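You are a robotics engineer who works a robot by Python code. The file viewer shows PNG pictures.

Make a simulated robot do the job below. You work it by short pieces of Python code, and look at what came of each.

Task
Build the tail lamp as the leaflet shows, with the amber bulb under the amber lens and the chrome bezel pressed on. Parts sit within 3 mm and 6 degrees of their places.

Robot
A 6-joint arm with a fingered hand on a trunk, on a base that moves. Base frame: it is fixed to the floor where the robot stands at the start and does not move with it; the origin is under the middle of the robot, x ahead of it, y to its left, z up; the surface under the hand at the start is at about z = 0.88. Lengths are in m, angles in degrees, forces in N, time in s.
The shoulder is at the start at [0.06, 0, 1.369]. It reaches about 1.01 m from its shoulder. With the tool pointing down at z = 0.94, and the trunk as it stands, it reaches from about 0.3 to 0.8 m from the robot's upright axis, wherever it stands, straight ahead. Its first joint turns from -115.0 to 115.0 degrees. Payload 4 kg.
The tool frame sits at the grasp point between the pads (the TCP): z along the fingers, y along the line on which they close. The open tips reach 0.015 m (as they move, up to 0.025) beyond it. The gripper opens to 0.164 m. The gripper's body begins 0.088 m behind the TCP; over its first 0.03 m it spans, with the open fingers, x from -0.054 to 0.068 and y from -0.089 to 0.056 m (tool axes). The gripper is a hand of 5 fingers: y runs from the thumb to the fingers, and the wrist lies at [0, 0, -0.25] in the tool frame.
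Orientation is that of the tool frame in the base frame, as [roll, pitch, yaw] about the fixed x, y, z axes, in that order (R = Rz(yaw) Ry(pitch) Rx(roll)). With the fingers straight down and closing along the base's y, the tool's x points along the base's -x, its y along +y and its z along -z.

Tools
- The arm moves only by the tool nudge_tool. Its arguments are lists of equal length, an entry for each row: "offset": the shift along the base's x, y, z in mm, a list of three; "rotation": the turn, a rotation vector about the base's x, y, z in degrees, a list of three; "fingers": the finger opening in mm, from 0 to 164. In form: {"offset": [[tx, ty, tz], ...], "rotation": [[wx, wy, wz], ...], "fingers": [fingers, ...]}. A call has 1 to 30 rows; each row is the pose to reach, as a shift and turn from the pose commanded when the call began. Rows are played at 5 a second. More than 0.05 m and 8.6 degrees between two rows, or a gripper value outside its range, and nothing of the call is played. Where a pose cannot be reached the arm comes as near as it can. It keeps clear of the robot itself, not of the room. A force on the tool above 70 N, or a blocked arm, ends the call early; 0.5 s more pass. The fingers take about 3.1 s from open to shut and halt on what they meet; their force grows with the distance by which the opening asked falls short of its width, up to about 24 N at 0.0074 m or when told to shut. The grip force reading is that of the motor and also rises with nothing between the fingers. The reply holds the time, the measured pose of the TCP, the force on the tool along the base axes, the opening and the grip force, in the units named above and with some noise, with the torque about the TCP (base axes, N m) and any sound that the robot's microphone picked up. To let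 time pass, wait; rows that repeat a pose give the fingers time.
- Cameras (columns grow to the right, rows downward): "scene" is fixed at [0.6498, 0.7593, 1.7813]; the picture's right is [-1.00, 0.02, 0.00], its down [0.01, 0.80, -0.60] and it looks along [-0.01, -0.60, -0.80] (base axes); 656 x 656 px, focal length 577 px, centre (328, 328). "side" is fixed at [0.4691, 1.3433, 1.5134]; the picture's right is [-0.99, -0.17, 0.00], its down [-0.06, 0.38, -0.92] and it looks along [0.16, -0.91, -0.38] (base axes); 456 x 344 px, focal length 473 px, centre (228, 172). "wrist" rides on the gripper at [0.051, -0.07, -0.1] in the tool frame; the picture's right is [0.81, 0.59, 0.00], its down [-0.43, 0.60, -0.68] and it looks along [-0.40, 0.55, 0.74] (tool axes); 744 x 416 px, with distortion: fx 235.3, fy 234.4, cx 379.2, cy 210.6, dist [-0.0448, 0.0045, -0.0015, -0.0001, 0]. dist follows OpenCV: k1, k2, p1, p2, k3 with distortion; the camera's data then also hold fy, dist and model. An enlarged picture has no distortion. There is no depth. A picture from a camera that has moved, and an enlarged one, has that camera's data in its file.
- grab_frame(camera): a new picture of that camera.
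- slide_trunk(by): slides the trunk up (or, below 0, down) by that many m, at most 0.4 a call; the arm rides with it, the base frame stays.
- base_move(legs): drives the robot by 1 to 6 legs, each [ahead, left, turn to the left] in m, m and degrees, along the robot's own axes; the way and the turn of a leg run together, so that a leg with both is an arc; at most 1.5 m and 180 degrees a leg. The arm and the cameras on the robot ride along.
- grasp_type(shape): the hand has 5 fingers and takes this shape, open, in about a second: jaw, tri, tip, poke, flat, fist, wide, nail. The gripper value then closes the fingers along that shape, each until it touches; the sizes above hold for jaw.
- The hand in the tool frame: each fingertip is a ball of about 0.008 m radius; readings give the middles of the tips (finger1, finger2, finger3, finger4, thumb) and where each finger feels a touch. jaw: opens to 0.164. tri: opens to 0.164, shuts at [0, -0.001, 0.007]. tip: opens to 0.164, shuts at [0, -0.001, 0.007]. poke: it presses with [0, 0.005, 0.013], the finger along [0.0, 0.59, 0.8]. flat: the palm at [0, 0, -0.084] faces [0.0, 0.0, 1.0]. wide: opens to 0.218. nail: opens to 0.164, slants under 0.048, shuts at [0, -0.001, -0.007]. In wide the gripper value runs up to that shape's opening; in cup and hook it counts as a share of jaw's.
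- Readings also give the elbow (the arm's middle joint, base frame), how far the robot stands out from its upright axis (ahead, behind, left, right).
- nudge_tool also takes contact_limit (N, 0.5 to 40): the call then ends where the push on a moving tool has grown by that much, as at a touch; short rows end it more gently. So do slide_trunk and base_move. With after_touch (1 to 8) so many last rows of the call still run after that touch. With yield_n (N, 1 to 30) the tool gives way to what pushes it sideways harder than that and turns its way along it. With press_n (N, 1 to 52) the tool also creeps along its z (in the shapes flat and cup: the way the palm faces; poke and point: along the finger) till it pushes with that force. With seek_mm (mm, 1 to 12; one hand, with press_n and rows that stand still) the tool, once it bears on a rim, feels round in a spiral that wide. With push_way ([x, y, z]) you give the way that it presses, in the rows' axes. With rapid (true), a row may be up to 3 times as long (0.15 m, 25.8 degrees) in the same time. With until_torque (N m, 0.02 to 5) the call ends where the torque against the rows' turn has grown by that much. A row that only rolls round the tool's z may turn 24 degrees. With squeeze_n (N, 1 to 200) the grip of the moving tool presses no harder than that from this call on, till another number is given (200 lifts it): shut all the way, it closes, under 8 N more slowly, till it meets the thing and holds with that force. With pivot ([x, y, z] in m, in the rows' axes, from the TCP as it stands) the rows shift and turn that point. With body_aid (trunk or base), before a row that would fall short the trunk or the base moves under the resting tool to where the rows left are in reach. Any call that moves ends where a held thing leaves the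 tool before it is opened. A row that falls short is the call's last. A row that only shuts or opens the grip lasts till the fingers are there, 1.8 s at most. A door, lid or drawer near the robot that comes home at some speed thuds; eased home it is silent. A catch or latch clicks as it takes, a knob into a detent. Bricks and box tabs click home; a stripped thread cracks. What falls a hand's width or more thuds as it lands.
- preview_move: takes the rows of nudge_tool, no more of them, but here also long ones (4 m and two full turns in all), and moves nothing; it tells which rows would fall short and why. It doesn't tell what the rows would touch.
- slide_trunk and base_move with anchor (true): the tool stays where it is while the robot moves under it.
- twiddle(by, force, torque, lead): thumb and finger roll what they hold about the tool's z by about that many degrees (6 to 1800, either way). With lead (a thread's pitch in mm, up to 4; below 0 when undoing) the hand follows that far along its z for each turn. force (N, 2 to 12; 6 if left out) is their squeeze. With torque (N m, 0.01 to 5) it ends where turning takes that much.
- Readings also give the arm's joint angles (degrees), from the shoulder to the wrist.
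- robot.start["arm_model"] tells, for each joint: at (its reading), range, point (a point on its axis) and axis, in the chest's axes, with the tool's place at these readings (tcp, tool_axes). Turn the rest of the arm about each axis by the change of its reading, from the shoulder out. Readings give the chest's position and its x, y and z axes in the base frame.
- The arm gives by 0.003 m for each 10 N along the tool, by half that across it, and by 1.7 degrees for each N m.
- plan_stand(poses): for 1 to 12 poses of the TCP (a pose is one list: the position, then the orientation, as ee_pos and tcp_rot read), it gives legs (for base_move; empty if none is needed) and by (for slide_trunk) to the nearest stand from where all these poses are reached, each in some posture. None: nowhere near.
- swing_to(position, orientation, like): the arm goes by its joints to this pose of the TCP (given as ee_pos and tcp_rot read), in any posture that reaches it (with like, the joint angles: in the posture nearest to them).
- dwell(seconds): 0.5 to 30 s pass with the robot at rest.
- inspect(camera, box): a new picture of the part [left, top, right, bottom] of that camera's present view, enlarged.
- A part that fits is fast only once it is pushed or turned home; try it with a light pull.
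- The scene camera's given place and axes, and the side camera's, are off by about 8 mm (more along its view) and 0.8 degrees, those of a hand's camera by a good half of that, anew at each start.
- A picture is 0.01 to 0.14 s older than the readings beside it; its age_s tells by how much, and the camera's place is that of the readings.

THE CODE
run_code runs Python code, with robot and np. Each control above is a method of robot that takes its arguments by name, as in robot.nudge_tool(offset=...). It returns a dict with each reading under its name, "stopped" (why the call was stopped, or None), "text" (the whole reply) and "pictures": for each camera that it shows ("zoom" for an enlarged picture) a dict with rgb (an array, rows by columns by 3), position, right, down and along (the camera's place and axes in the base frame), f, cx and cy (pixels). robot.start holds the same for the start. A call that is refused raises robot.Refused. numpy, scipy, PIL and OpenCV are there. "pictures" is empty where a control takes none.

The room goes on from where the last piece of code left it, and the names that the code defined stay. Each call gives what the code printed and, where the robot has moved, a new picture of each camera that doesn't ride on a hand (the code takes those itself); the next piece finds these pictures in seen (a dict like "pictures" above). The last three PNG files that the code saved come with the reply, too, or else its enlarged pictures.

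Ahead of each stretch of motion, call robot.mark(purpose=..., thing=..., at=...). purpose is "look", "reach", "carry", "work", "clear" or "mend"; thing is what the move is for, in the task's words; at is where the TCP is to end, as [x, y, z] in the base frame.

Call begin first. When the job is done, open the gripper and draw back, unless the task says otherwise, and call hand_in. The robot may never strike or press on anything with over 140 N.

Request:
begin()

```text
The code runs in /workdir/runs/start0.
t: 0.0
ee_pos: [0.4239, -0.2626, 1.22]
tcp_rot: [-180.0, -0.1, 180.0]
wrist_force: [0.2, 0.0, -0.6]
ft_torque: [-0.01, -0.02, 0.01]
width: 0.1639
grasp_force: 0.0
shape: jaw
fingertips: [[0.0848, -0.0272, 0.0068], [0.0531, 0.0732, 0.007], [-0.0538, 0.0732, 0.0076], [-0.0852, -0.028, 0.0064], [0.0004, -0.0902, 0.0079]]
joint angles: [35.9, 12.7, 0.0, 117.8, 0.0, 49.5, -125.9]
elbow: [0.1562, -0.0679, 1.7011]
trunk travel left (down, up): [-0.897, 0.093]
robot x, y, heading: [0.0017, 0.0015, 0.2]
stands out: [0.521, 0.308, 0.308, 0.362]
chest position: [0.0015, -0.0005, 1.3677]
chest axes: [[1.0, 0.0, -0.0009], [0.0, 1.0, 0.0], [0.0009, 0.0, 1.0]]
at 0 s; pictures: scene, side
```

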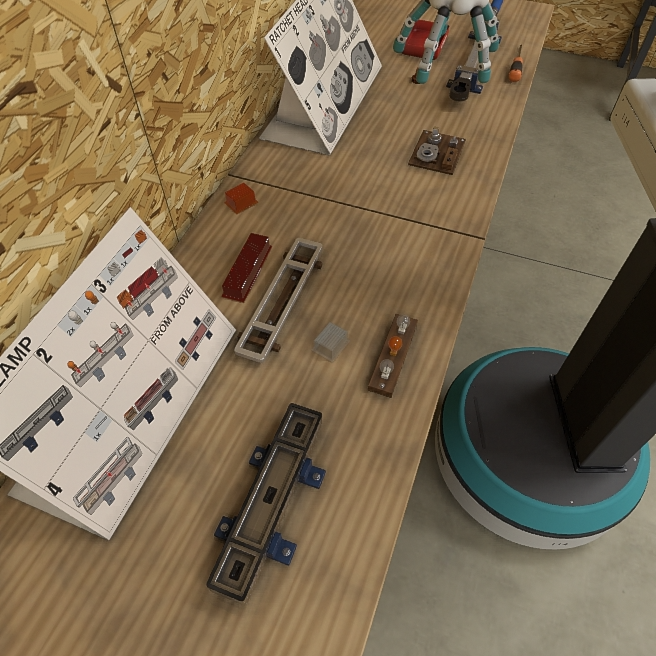

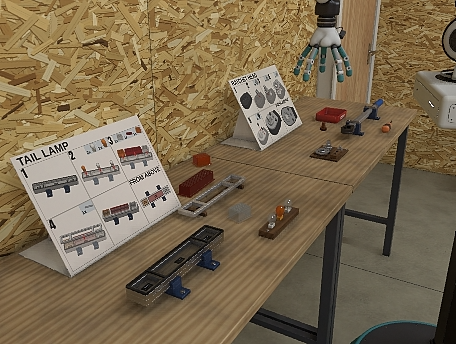

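```python
from PIL import Image
import cv2, os
def sv(p,name):
    Image.fromarray(p['rgb']).save(name)
print(robot.start.keys())
print(robot.start['arm_model'])
r=robot.inspect(camera='scene',box=[0,200,250,550]); sv(r['pictures']['zoom'],'leaf_scene.png'); print({k:v for k,v in r['pictures']['zoom'].items() if k!='rgb'}, r['pictures']['zoom']['rgb'].shape)
r=robot.inspect(camera='side',box=[5,105,185,285]); sv(r['pictures']['zoom'],'leaf_side.png')
r=robot.grab_frame(camera='wrist'); sv(r['pictures']['wrist'],'w0.png'); print({k:v for k,v in r['pictures']['wrist'].items() if k!='rgb'})
```

```text
dict_keys(['stopped', 'text', 't', 'ee_pos', 'tcp_rot', 'wrist_force', 'ft_torque', 'width', 'grasp_force', 'shape', 'fingertips', 'joint angles', 'elbow', 'trunk travel left (down, up)', 'robot x, y, heading', 'stands out', 'chest position', 'chest axes', 'pictures', 'arm_model'])
{'at': [35.89, 12.7, 0.0, 117.8, -0.01, 49.5, -125.88], 'range': [[-112.0, 112.0], [-18.0, 155.0], [0.0, 0.0], [2.0, 147.0], [-164.0, 164.0], [-81.0, 81.0], [-172.0, 172.0]], 'point': [[0.0589, 0.0, -0.0996], [0.0588, 0.0, 0.0004], [0.0776, -0.0136, 0.1036], [0.1521, -0.0677, 0.336], [0.2524, -0.1402, 0.2817], [0.4219, -0.2627, 0.1033], [0.4219, -0.2627, 0.0333]], 'axis': [[0.0009, 0.0, -1.0], [0.5862, 0.8102, 0.0005], [0.0, 0.0, 0.0], [0.5862, 0.8102, 0.0005], [0.6166, -0.4458, -0.6489], [0.5861, 0.8102, 0.0004], [0.0008, -0.0001, -1.0]], 'slides': [False, False, False, False, False, False, False], 'tcp': [0.4221, -0.2627, -0.1467], 'tool_axes': [[-1.0, 0.0001, -0.0008], [0.0001, 1.0, -0.0001], [0.0008, -0.0001, -1.0]]}
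{'position': array([0.6498, 0.7593, 1.7813]), 'right': array([-0.9999,  0.0167,  0.    ]), 'down': array([ 0.0133,  0.7969, -0.604 ]), 'along': array([-0.0101, -0.6039, -0.797 ]), 'f': 1081.5, 'cx': 614.8, 'cy': 239.9, 'age_s': 0.098} (656, 656, 3)
{'position': array([ 0.3735, -0.3334,  1.321 ]), 'right': array([-8.092e-01,  5.875e-01,  5.000e-04]), 'down': array([0.4326, 0.5954, 0.677 ]), 'along': array([ 0.3974,  0.548 , -0.736 ]), 'f': 235.3, 'cx': 379.2, 'cy': 210.6, 'fy': 234.4, 'dist': array([-0.0448,  0.0045, -0.0015, -0.0001,  0.    ]), 'model': 'radial', 'age_s': 0.015}
at 0 s; pictures: leaf_scene.png, leaf_side.png, w0.png
```

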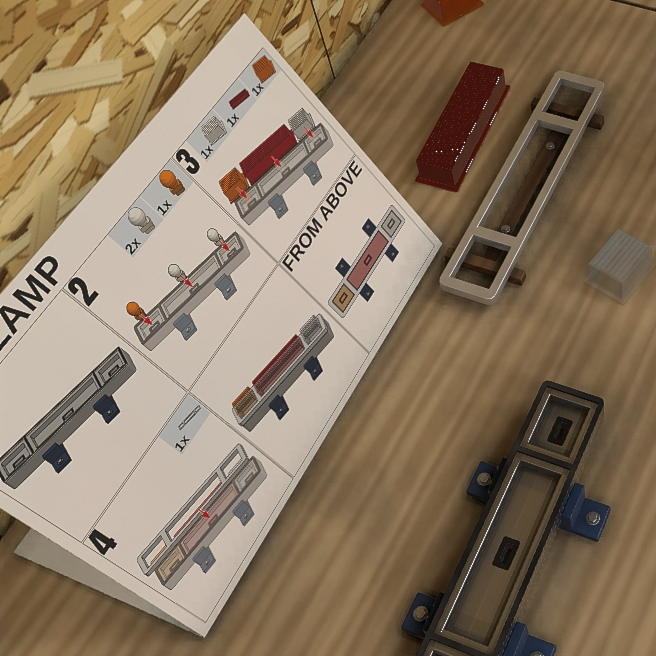

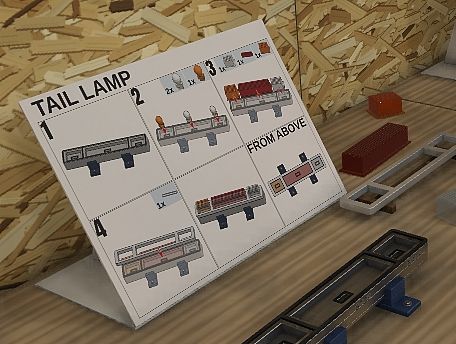

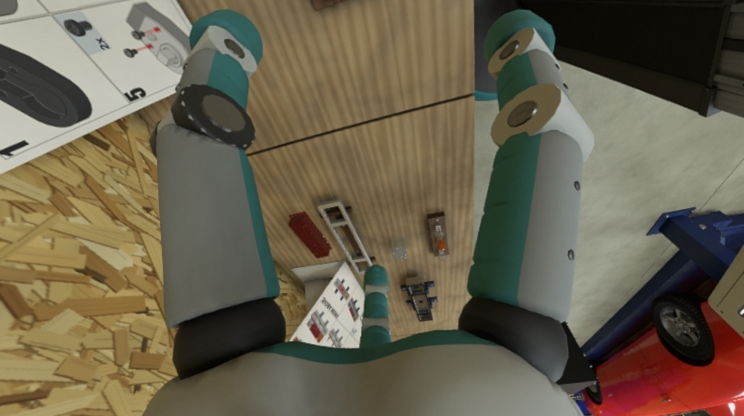

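```python
Z={}
def zoom(cam,box,name,up=1):
    r=robot.inspect(camera=cam,box=box); p=r['pictures']['zoom']; Z[name]=p
    im=Image.fromarray(p['rgb'])
    if up!=1: im=im.resize((int(im.width*up),int(im.height*up)),Image.LANCZOS)
    im.save(name+'.png'); return p
zoom('scene',[35,270,165,400],'l2',1.5)
zoom('scene',[100,215,230,345],'l3',1.5)
zoom('scene',[115,300,245,430],'l5',1.5)
```

```text
at 0 s; pictures: l2.png, l3.png, l5.png
```

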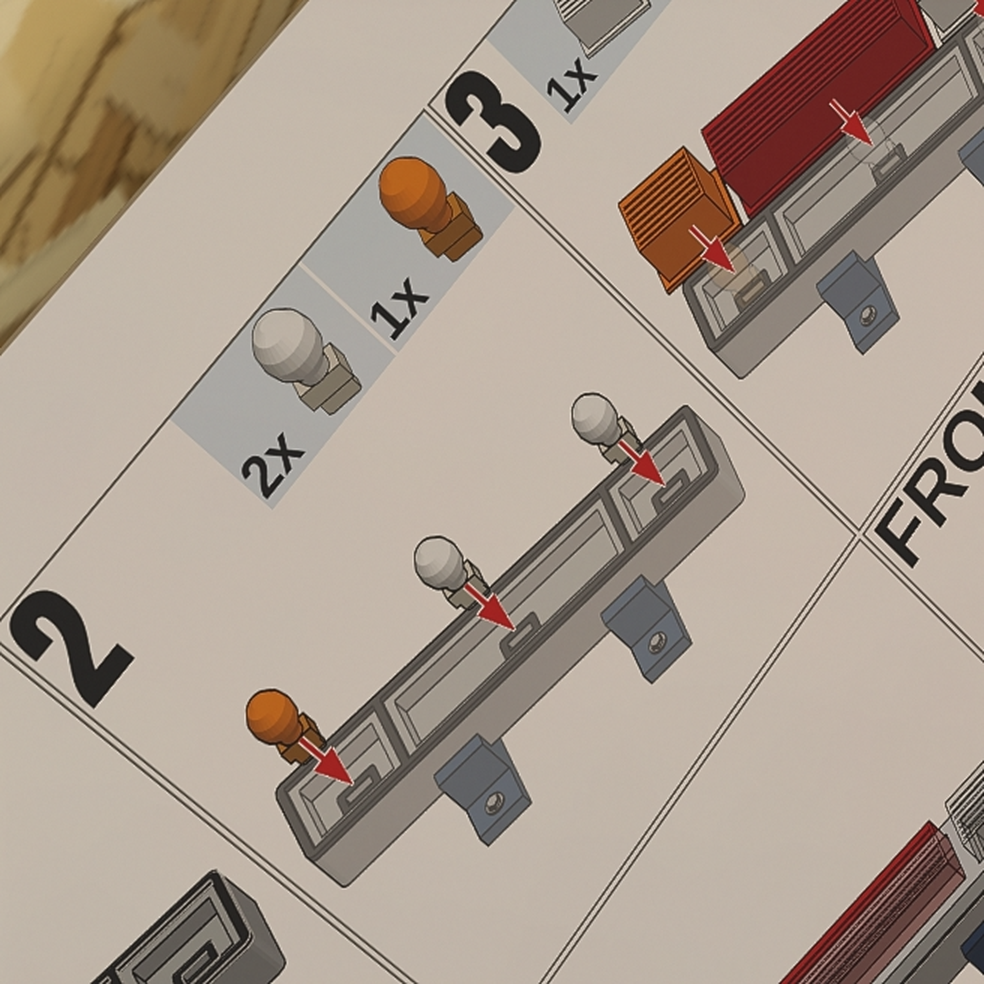

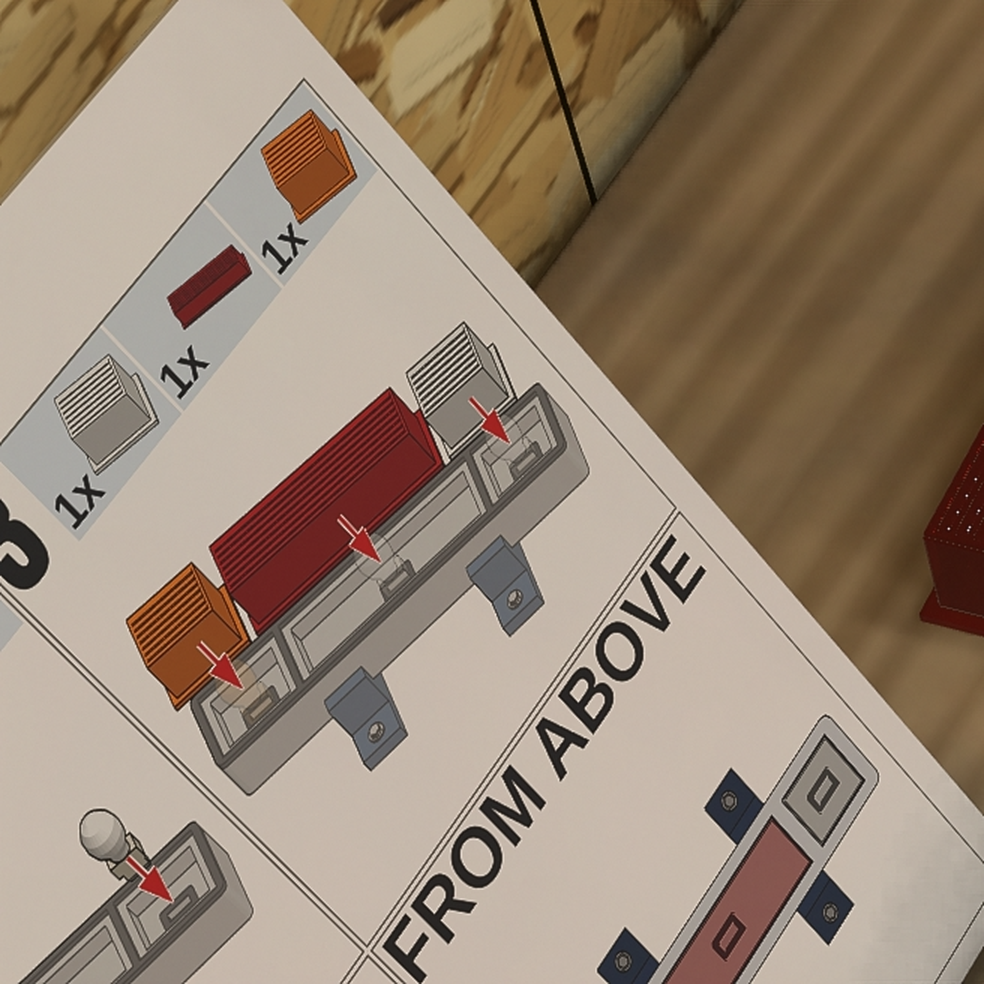

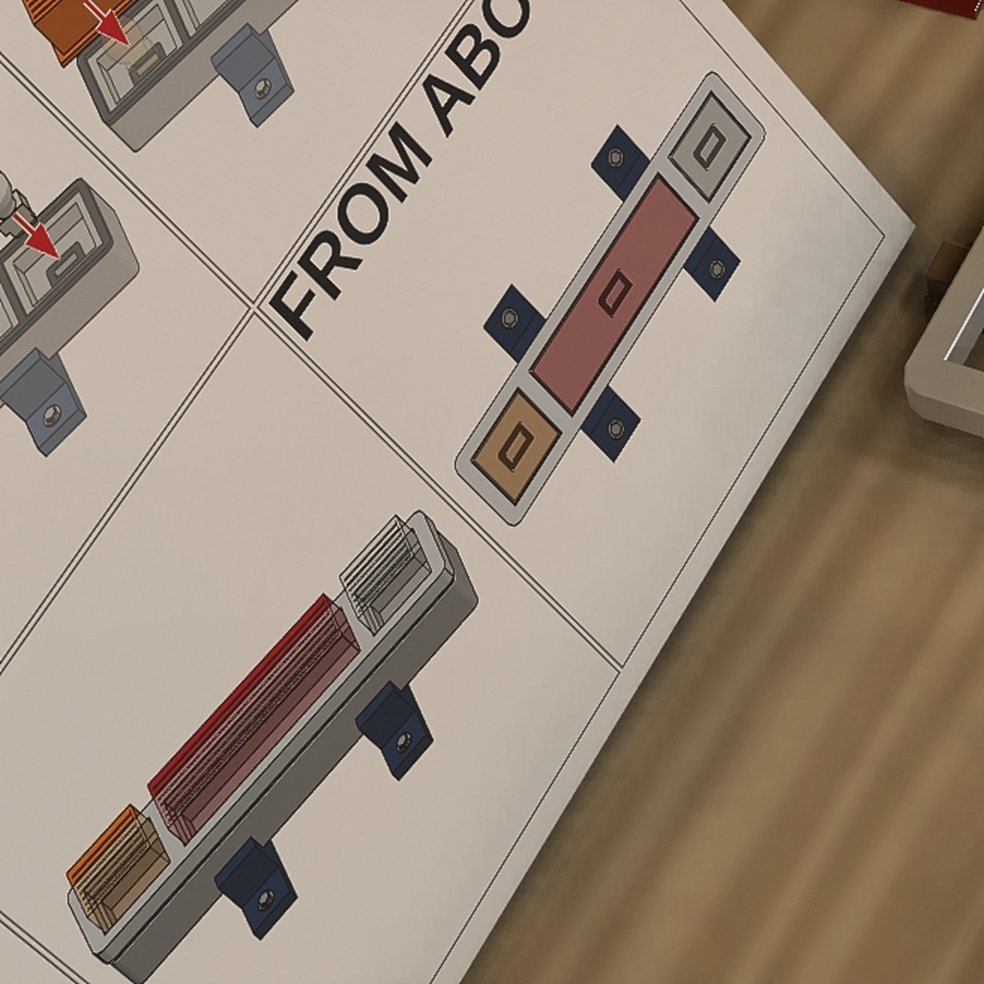

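```python
zoom('scene',[45,400,175,530],'l4',1.5)
zoom('scene',[0,360,110,470],'l1',1.5)
zoom('scene',[160,395,370,605],'housing',1.5)
```

```text
at 0 s; pictures: l4.png, l1.png, housing.png
```

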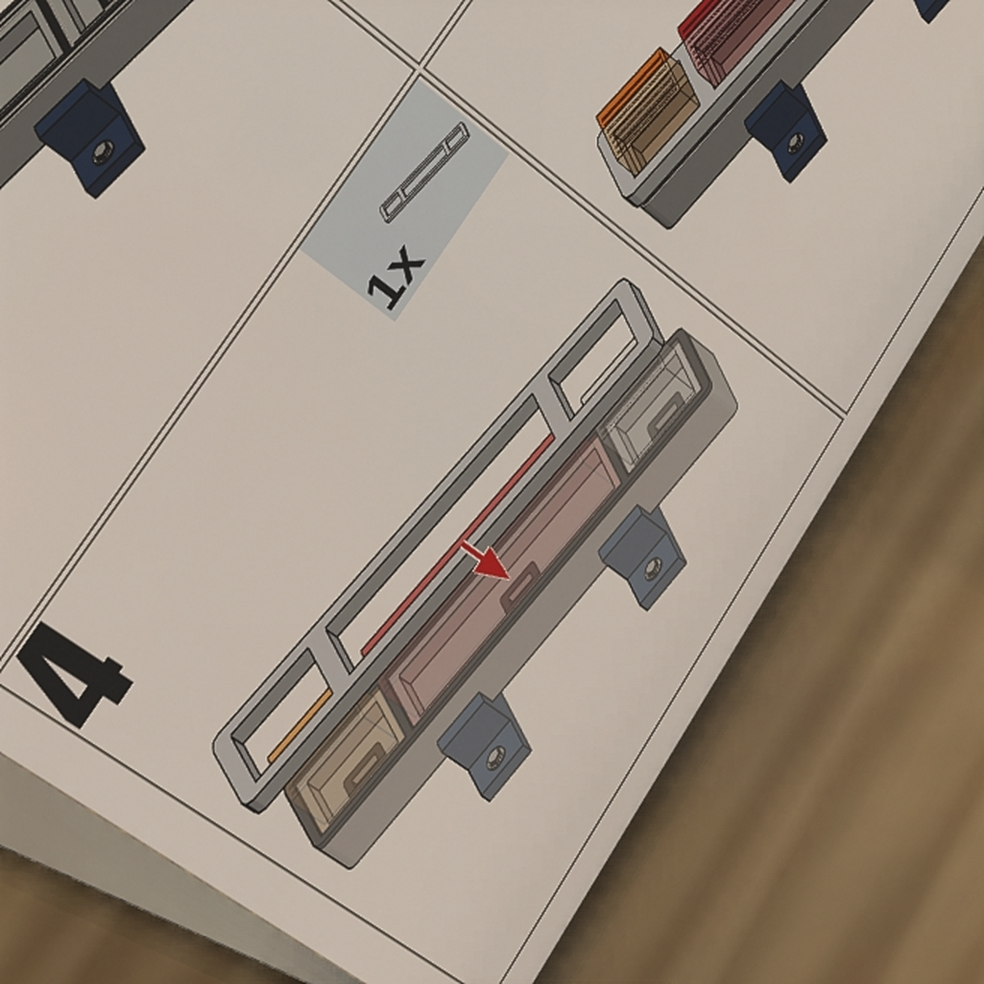

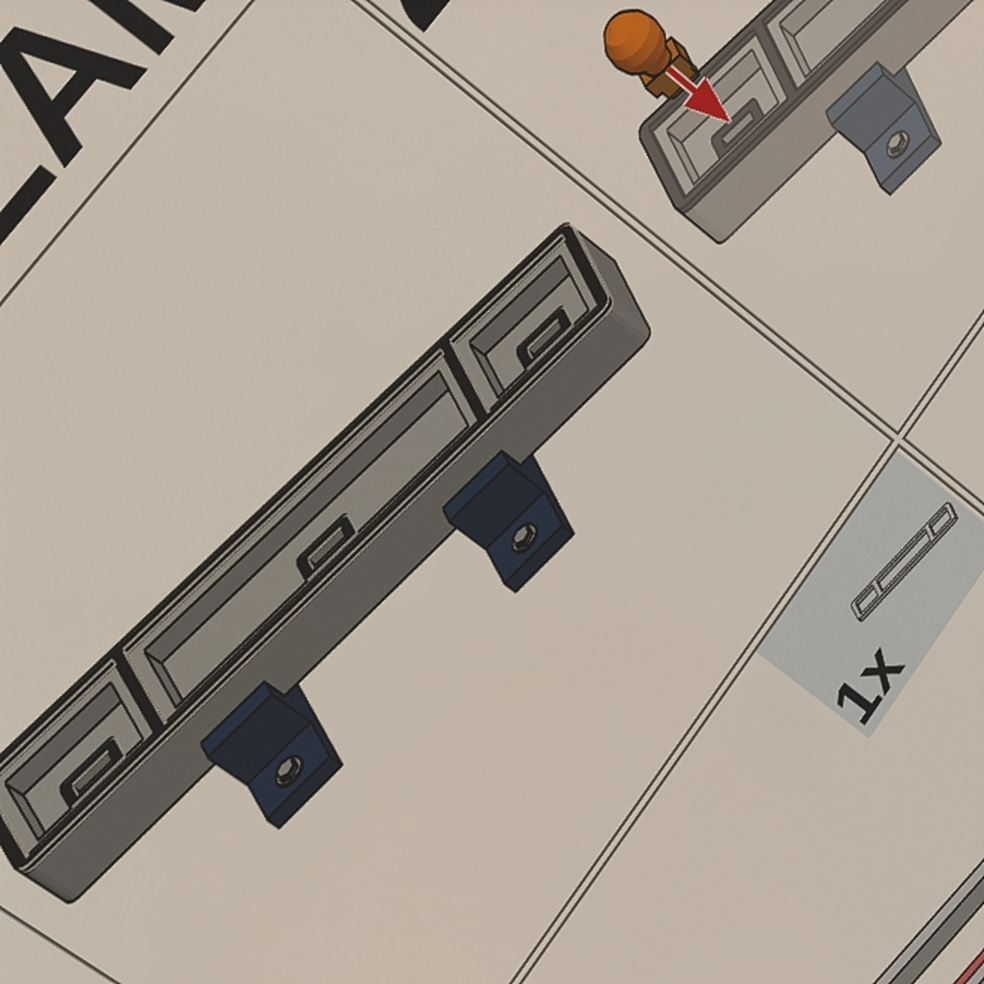

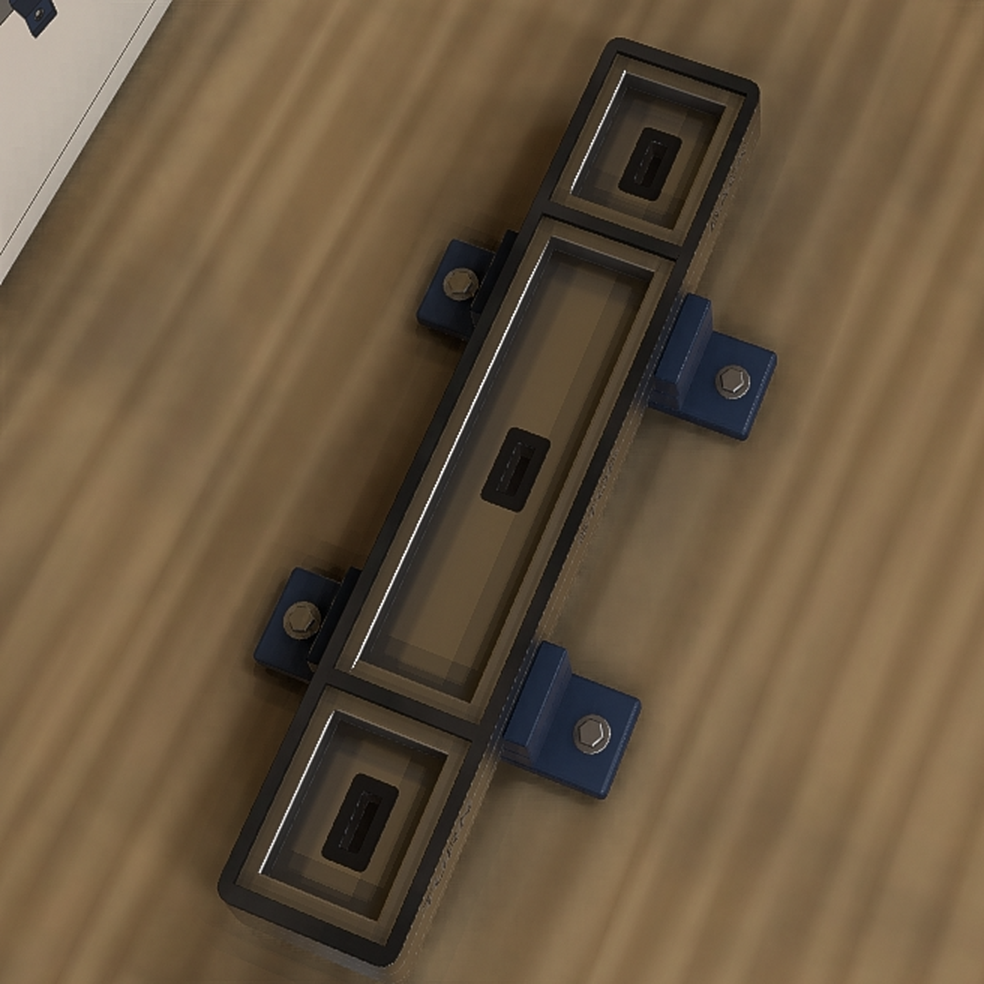

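```python
zoom('scene',[310,295,425,410],'bulbs',1.5)
zoom('scene',[195,175,325,305],'lens',1.5)
zoom('scene',[215,230,355,370],'bezel',1.5)
```

```text
at 0 s; pictures: bulbs.png, lens.png, bezel.png
```

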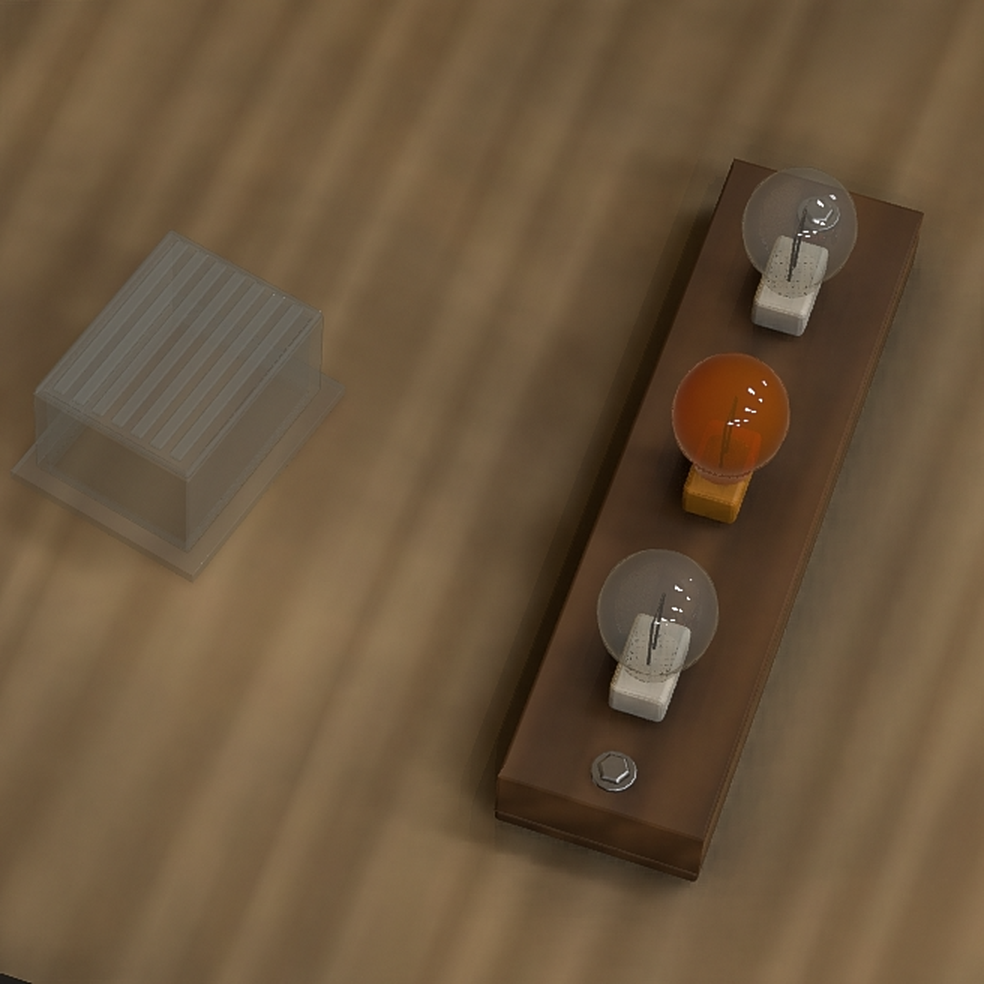

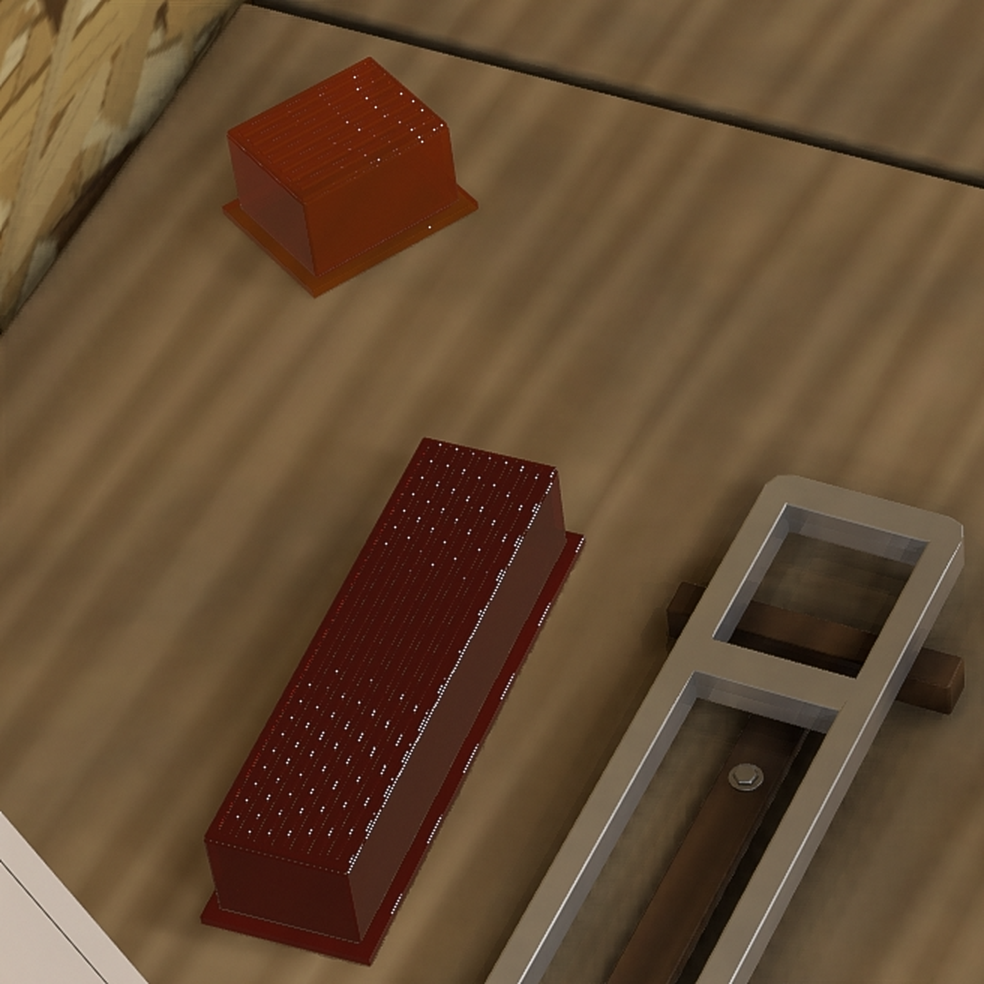

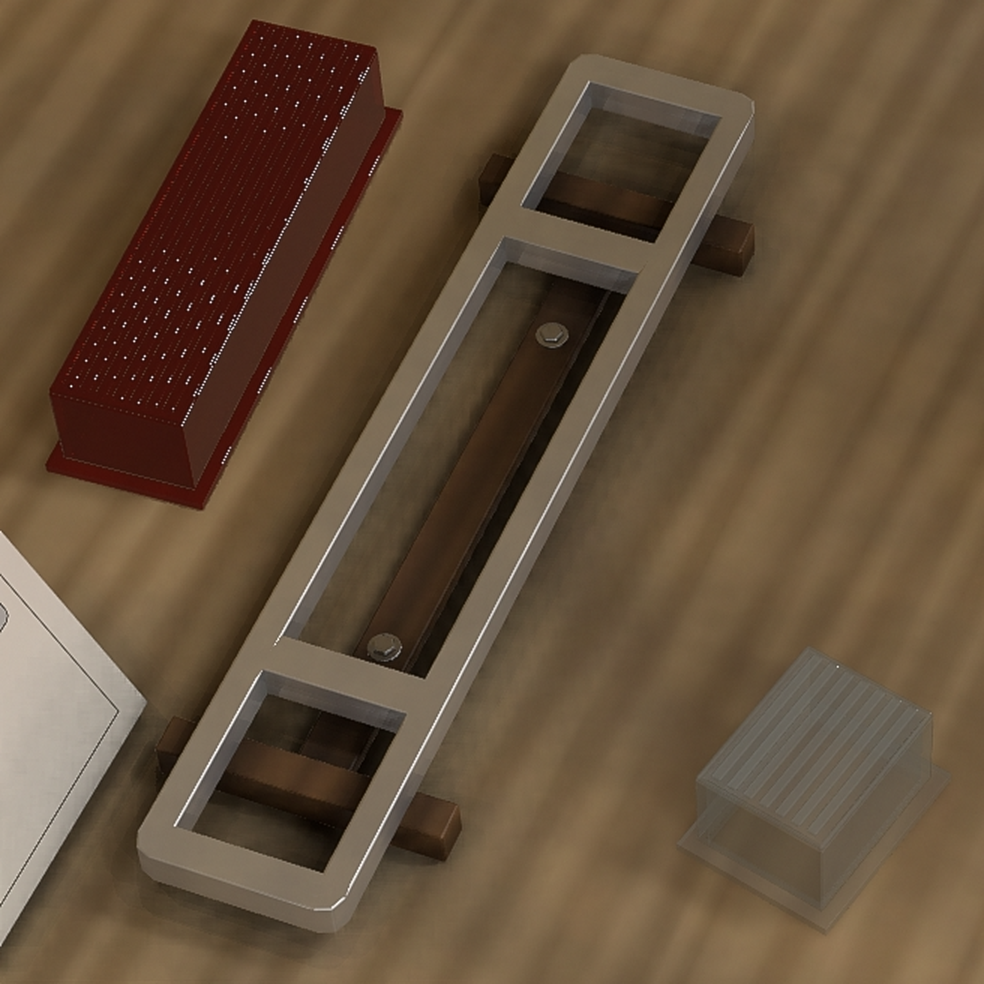

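```python
zoom('side',[220,185,310,253],'s_bulbs',2.2)
zoom('side',[165,145,265,221],'s_lens',2.2)
zoom('side',[115,215,240,310],'s_housing',2.2)
```

```text
at 0 s; pictures: s_bulbs.png, s_lens.png, s_housing.png
```

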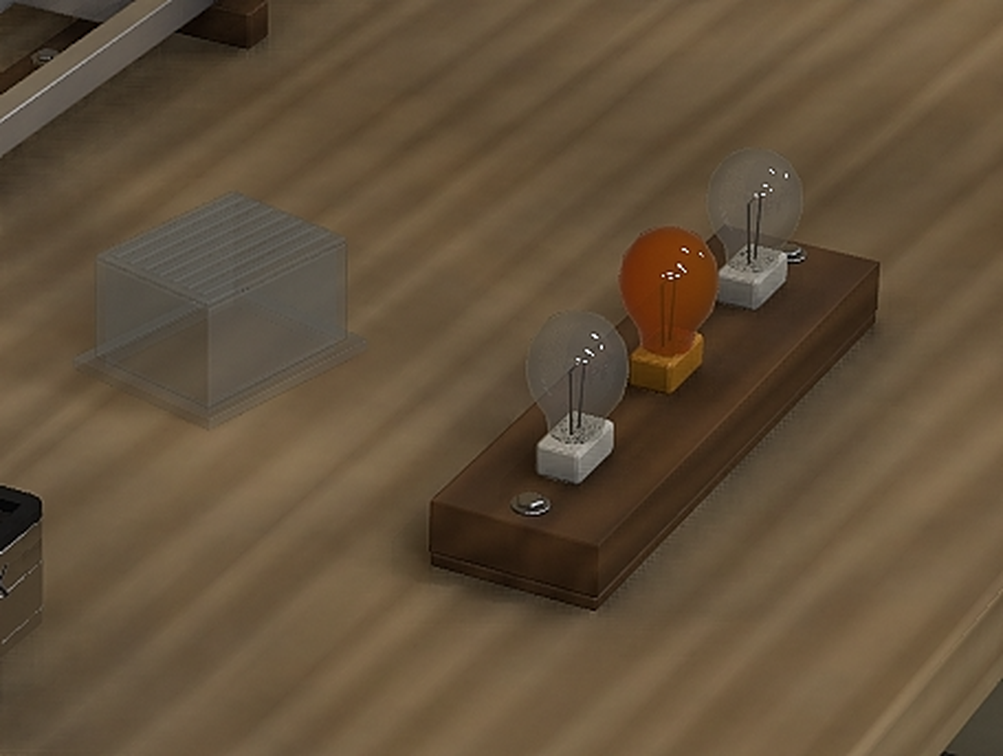

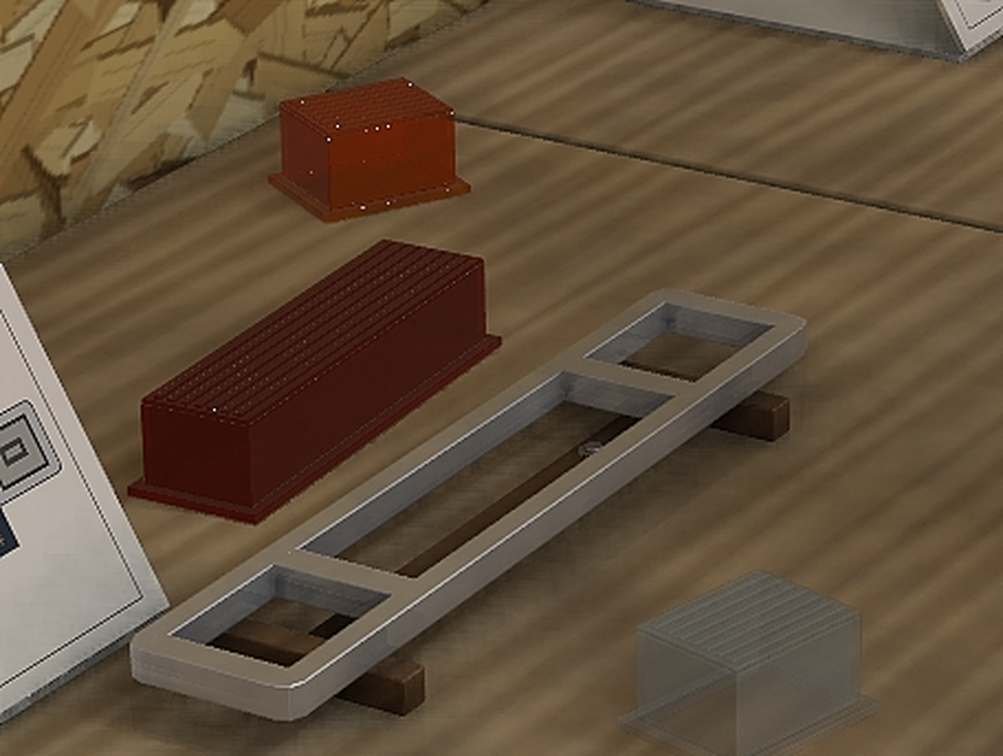

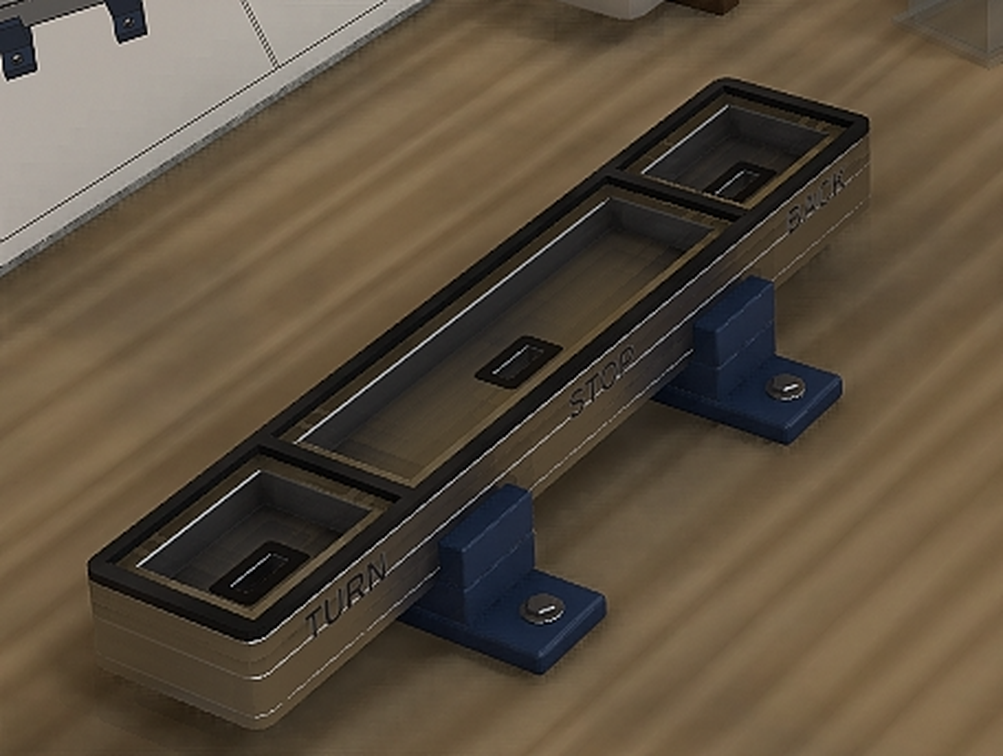

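```python
from scipy.spatial.transform import Rotation as Rot
from scipy.optimize import least_squares
np.set_printoptions(precision=4,suppress=True,linewidth=160)
BASE={c:robot.start['pictures'][c] for c in ['scene','side']}
for c in BASE: print(c,{k:v for k,v in BASE[c].items() if k!='rgb'})
def nrm(name,uv,up):
    p=Z[name]; return np.array([(uv[0]/up-p['cx'])/p['f'],(uv[1]/up-p['cy'])/p['f']])
def cam0(c):
    p=BASE[c]; R=np.array([p['right'],p['down'],p['along']]).T
    u,_,vt=np.linalg.svd(R); return np.array(p['position']),u@vt
CAM={c:cam0(c) for c in BASE}
def ray(c,n,C=None):
    o,R=(C or CAM)[c]; d=R@np.array([n[0],n[1],1]); return o,d/np.linalg.norm(d)
def tri(rays):
    A=np.zeros((3,3));b=np.zeros(3)
    for o,d in rays:
        M=np.eye(3)-np.outer(d,d);A+=M;b+=M@o
    x=np.linalg.solve(A,b); return x,[round(1000*np.linalg.norm((np.eye(3)-np.outer(d,d))@(x-o)),2) for o,d in rays]
P={
'scrF+':(('housing',(592,733)),('s_housing',(544,605))),
'scrF-':(('housing',(733,381)),('s_housing',(786,384))),
'sockT':(('housing',(360,822)),('s_housing',(260,573))),
'sockS':(('housing',(516,469)),('s_housing',(518,361))),
'b1':(('bulbs',(657,610)),('s_bulbs',(577,361))),
'b2':(('bulbs',(731,412)),('s_bulbs',(668,274))),
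'b3':(('bulbs',(800,225)),('s_bulbs',(755,195))),
'bscr':(('bulbs',(614,768)),('s_bulbs',(530,500))),
'bd1':(('bulbs',(499,776)),('s_bulbs',(430,502))),
'bd2':(('bulbs',(702,838)),('s_bulbs',(598,544))),
'bd3':(('bulbs',(922,213)),('s_bulbs',(879,262))),
'bd2b':(('bulbs',(696,880)),('s_bulbs',(596,610))),
'c1':(('bulbs',(36,391)),('s_bulbs',(97,259))),
'c2':(('bulbs',(172,231)),('s_bulbs',(235,191))),
'c3':(('bulbs',(323,311)),('s_bulbs',(346,239))),
'c4':(('bulbs',(188,477)),('s_bulbs',(209,307))),
'a1':(('lens',(228,133)),('s_lens',(280,102))),
'a2':(('lens',(370,57)),('s_lens',(403,77))),
'a3':(('lens',(448,124)),('s_lens',(455,112))),
'a4':(('lens',(304,201)),('s_lens',(329,139))),
'r1':(('lens',(205,840)),('s_lens',(141,403))),
'r2':(('lens',(424,438)),('s_lens',(385,239))),
'r3':(('lens',(556,468)),('s_lens',(485,259))),
'r4':(('lens',(349,873)),('s_lens',(249,422))),
'z1':(('bezel',(174,826)),('s_lens',(167,635))),
'z2':(('bezel',(325,872)),('s_lens',(290,667))),
'z3':(('bezel',(589,81)),('s_lens',(668,302))),
'z4':(('bezel',(722,118)),('s_lens',(775,326))),
'z5':(('bezel',(504,237)),('s_lens',(563,371))),
'z6':(('bezel',(261,671)),('s_lens',(273,564))),
'h1':(('housing',(543,213)),('s_housing',(601,183))),
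'h2':(('housing',(625,70)),('s_housing',(729,104))),
'h3':(('housing',(260,873)),('s_housing',(136,567))),
'h4':(('housing',(333,712)),('s_housing',(261,470))),
'h5':(('housing',(551,239)),('s_housing',(611,197))),
}
OBS={k:{'scene':nrm(a[0],a[1],1.5),'side':nrm(b[0],b[1],2.2)} for k,(a,b) in P.items()}
for k,o in OBS.items():
    print(k,*tri([ray(c,n) for c,n in o.items()]))
zoom('scene',[390,0,510,120],'hand0',1.5)
zoom('side',[280,20,370,88],'s_hand0',2.2)
r=robot.inspect(camera='wrist',box=[270,180,490,340]); Z['w0z']=r['pictures']['zoom']; sv(Z['w0z'],'w0z.png'); print({k:v for k,v in Z['w0z'].items() if k!='rgb'})
```

```text
scene {'position': array([0.6498, 0.7593, 1.7813]), 'right': array([-0.9999,  0.0167,  0.    ]), 'down': array([ 0.0133,  0.7969, -0.604 ]), 'along': array([-0.0101, -0.6039, -0.797 ]), 'f': 577.0, 'cx': 328.0, 'cy': 328.0, 'age_s': 0.098}
side {'position': array([0.4691, 1.3433, 1.5134]), 'right': array([-0.9857, -0.1682,  0.    ]), 'down': array([-0.0647,  0.379 , -0.9232]), 'along': array([ 0.1553, -0.91  , -0.3844]), 'f': 472.6, 'cx': 228.0, 'cy': 172.0, 'age_s': 0.079}
scrF+ [0.7133 0.4951 0.8591] [np.float64(3.47), np.float64(3.47)]
scrF- [0.6671 0.3737 0.8587] [np.float64(4.5), np.float64(4.5)]
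sockT [0.7838 0.5286 0.8853] [np.float64(3.27), np.float64(3.27)]
sockS [0.7405 0.4151 0.8854] [np.float64(4.24), np.float64(4.24)]
b1 [0.5386 0.1815 0.8973] [np.float64(6.21), np.float64(6.21)]
b2 [0.519  0.1303 0.8977] [np.float64(6.87), np.float64(6.87)]
b3 [0.4991 0.0782 0.8967] [np.float64(7.31), np.float64(7.31)]
bscr [0.5473 0.2036 0.8694] [np.float64(6.21), np.float64(6.21)]
bd1 [0.572  0.2032 0.8662] [np.float64(6.27), np.float64(6.27)]
bd2 [0.5294 0.2206 0.8684] [np.float64(5.94), np.float64(5.94)]
bd3 [0.4653 0.0523 0.867 ] [np.float64(7.73), np.float64(7.73)]
bd2b [0.5291 0.22   0.8496] [np.float64(6.07), np.float64(6.07)]
c1 [0.6718 0.1061 0.876 ] [np.float64(6.51), np.float64(6.51)]
c2 [0.6406 0.0625 0.8778] [np.float64(6.91), np.float64(6.91)]
c3 [0.6068 0.0866 0.8782] [np.float64(7.17), np.float64(7.17)]
c4 [0.6379 0.1316 0.8777] [np.float64(6.45), np.float64(6.45)]
a1 [ 0.8902 -0.353   0.8603] [np.float64(9.05), np.float64(9.05)]
a2 [ 0.8477 -0.389   0.8608] [np.float64(9.71), np.float64(9.71)]
a3 [ 0.8201 -0.3565  0.8597] [np.float64(9.38), np.float64(9.38)]
a4 [ 0.8634 -0.3222  0.8581] [np.float64(8.89), np.float64(8.89)]
r1 [ 0.8654 -0.0452  0.8678] [np.float64(6.74), np.float64(6.74)]
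r2 [ 0.8161 -0.2049  0.8666] [np.float64(7.94), np.float64(7.94)]
r3 [ 0.7758 -0.1899  0.8679] [np.float64(8.1), np.float64(8.1)]
r4 [ 0.824  -0.0292  0.8713] [np.float64(6.93), np.float64(6.93)]
z1 [0.8162 0.1105 0.8635] [np.float64(5.8), np.float64(5.8)]
z2 [0.7734 0.1282 0.8656] [np.float64(5.99), np.float64(5.99)]
z3 [ 0.7078 -0.182   0.8596] [np.float64(8.24), np.float64(8.24)]
z4 [ 0.6658 -0.1612  0.8625] [np.float64(8.91), np.float64(8.91)]
z5 [ 0.7331 -0.1127  0.8608] [np.float64(8.14), np.float64(8.14)]
z6 [0.7959 0.0569 0.8633] [np.float64(6.21), np.float64(6.21)]
h1 [0.7355 0.3251 0.8951] [np.float64(5.74), np.float64(5.74)]
h2 [0.7067 0.267  0.8945] [np.float64(5.15), np.float64(5.15)]
h3 [0.8119 0.546  0.8963] [np.float64(3.38), np.float64(3.38)]
h4 [0.7932 0.498  0.8968] [np.float64(3.13), np.float64(3.13)]
h5 [0.7309 0.3354 0.8963] [np.float64(4.46), np.float64(4.46)]
{'position': array([ 0.3735, -0.3334,  1.321 ]), 'right': array([-0.8092,  0.5875,  0.0005]), 'down': array([0.4326, 0.5954, 0.677 ]), 'along': array([ 0.3974,  0.548 , -0.736 ]), 'f': 596.6, 'cx': 369.7, 'cy': 78.3, 'age_s': 0.015}
at 0 s; pictures: hand0.png, s_hand0.png, w0z.png
```

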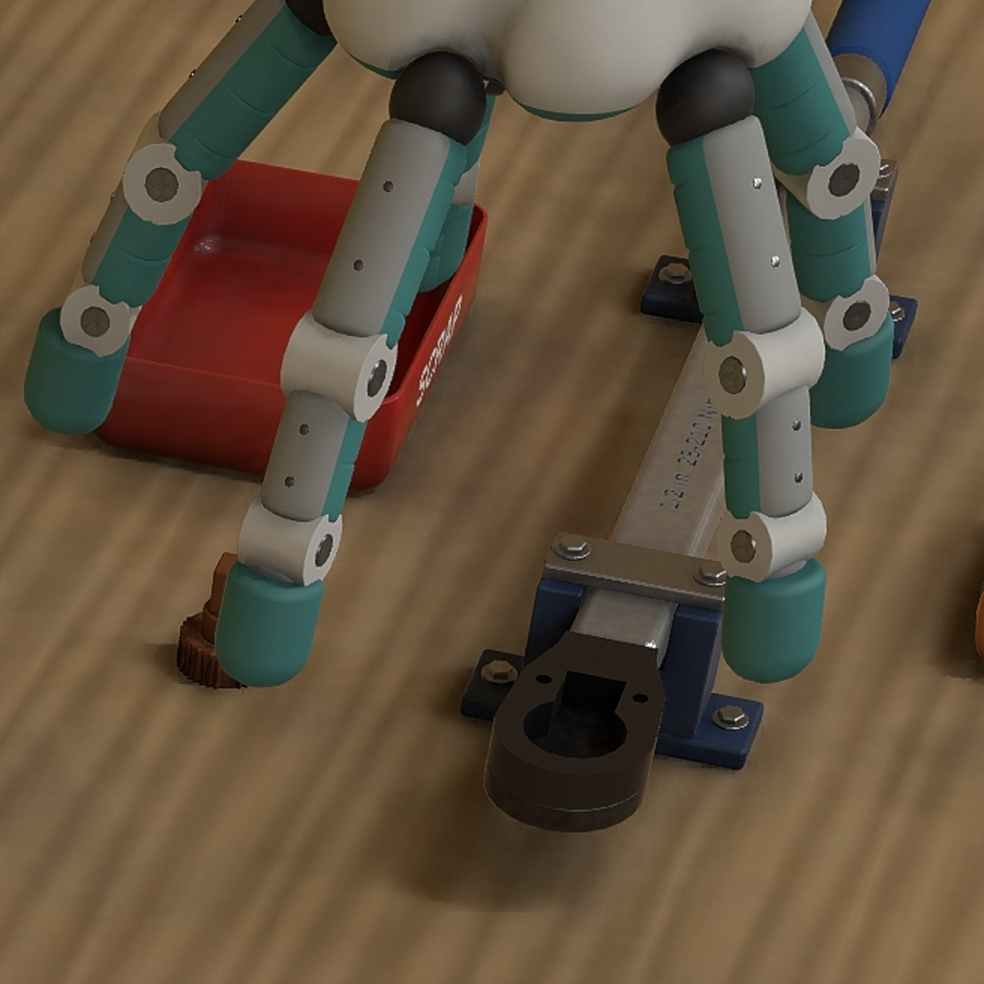

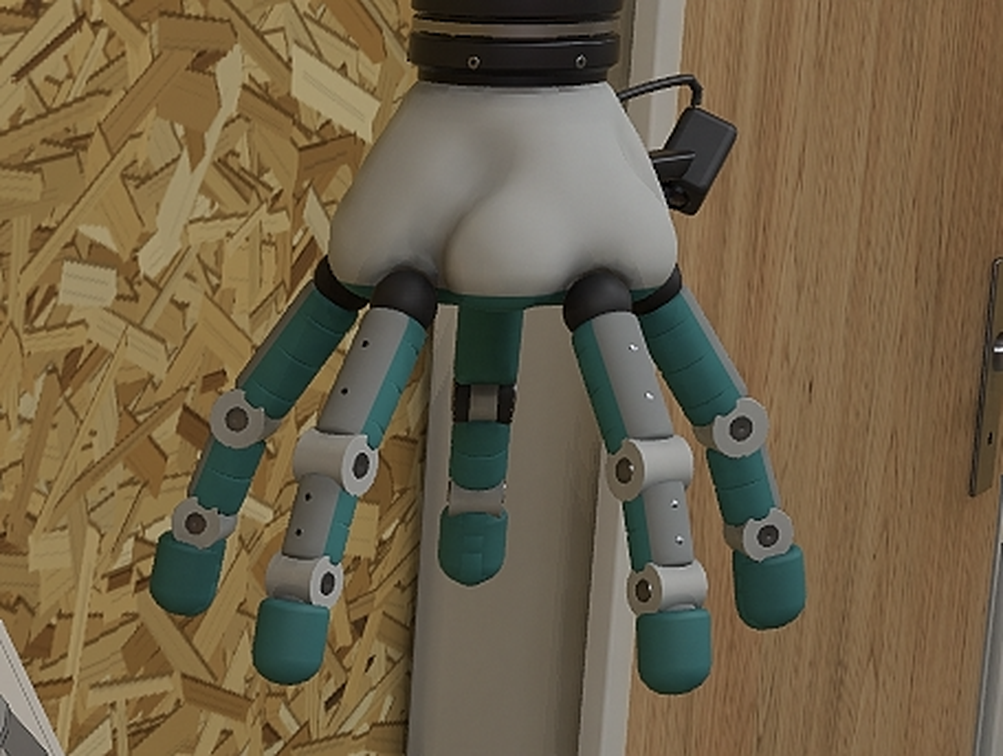

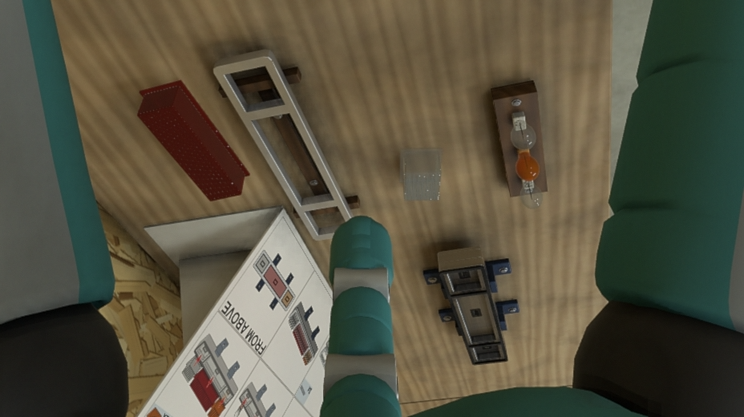

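```python
zoom('wrist',[370,195,480,270],'wA',1.3)
zoom('wrist',[280,195,400,275],'wB',1.3)
zoom('wrist',[380,265,470,330],'wC',1.3)
for k in ['wA','wB','wC']: print({a:v for a,v in Z[k].items() if a!='rgb'})
```

```text
{'position': array([ 0.3735, -0.3334,  1.321 ]), 'right': array([-0.8092,  0.5875,  0.0005]), 'down': array([0.4326, 0.5954, 0.677 ]), 'along': array([ 0.3974,  0.548 , -0.736 ]), 'f': 1288.0, 'cx': 118.0, 'cy': 85.8, 'age_s': 0.015}
{'position': array([ 0.3735, -0.3334,  1.321 ]), 'right': array([-0.8092,  0.5875,  0.0005]), 'down': array([0.4326, 0.5954, 0.677 ]), 'along': array([ 0.3974,  0.548 , -0.736 ]), 'f': 1207.5, 'cx': 576.1, 'cy': 80.5, 'age_s': 0.015}
{'position': array([ 0.3735, -0.3334,  1.321 ]), 'right': array([-0.8092,  0.5875,  0.0005]), 'down': array([0.4326, 0.5954, 0.677 ]), 'along': array([ 0.3974,  0.548 , -0.736 ]), 'f': 1451.6, 'cx': 83.4, 'cy': -338.4, 'age_s': 0.015}
at 0 s; pictures: wA.png, wB.png, wC.png
```

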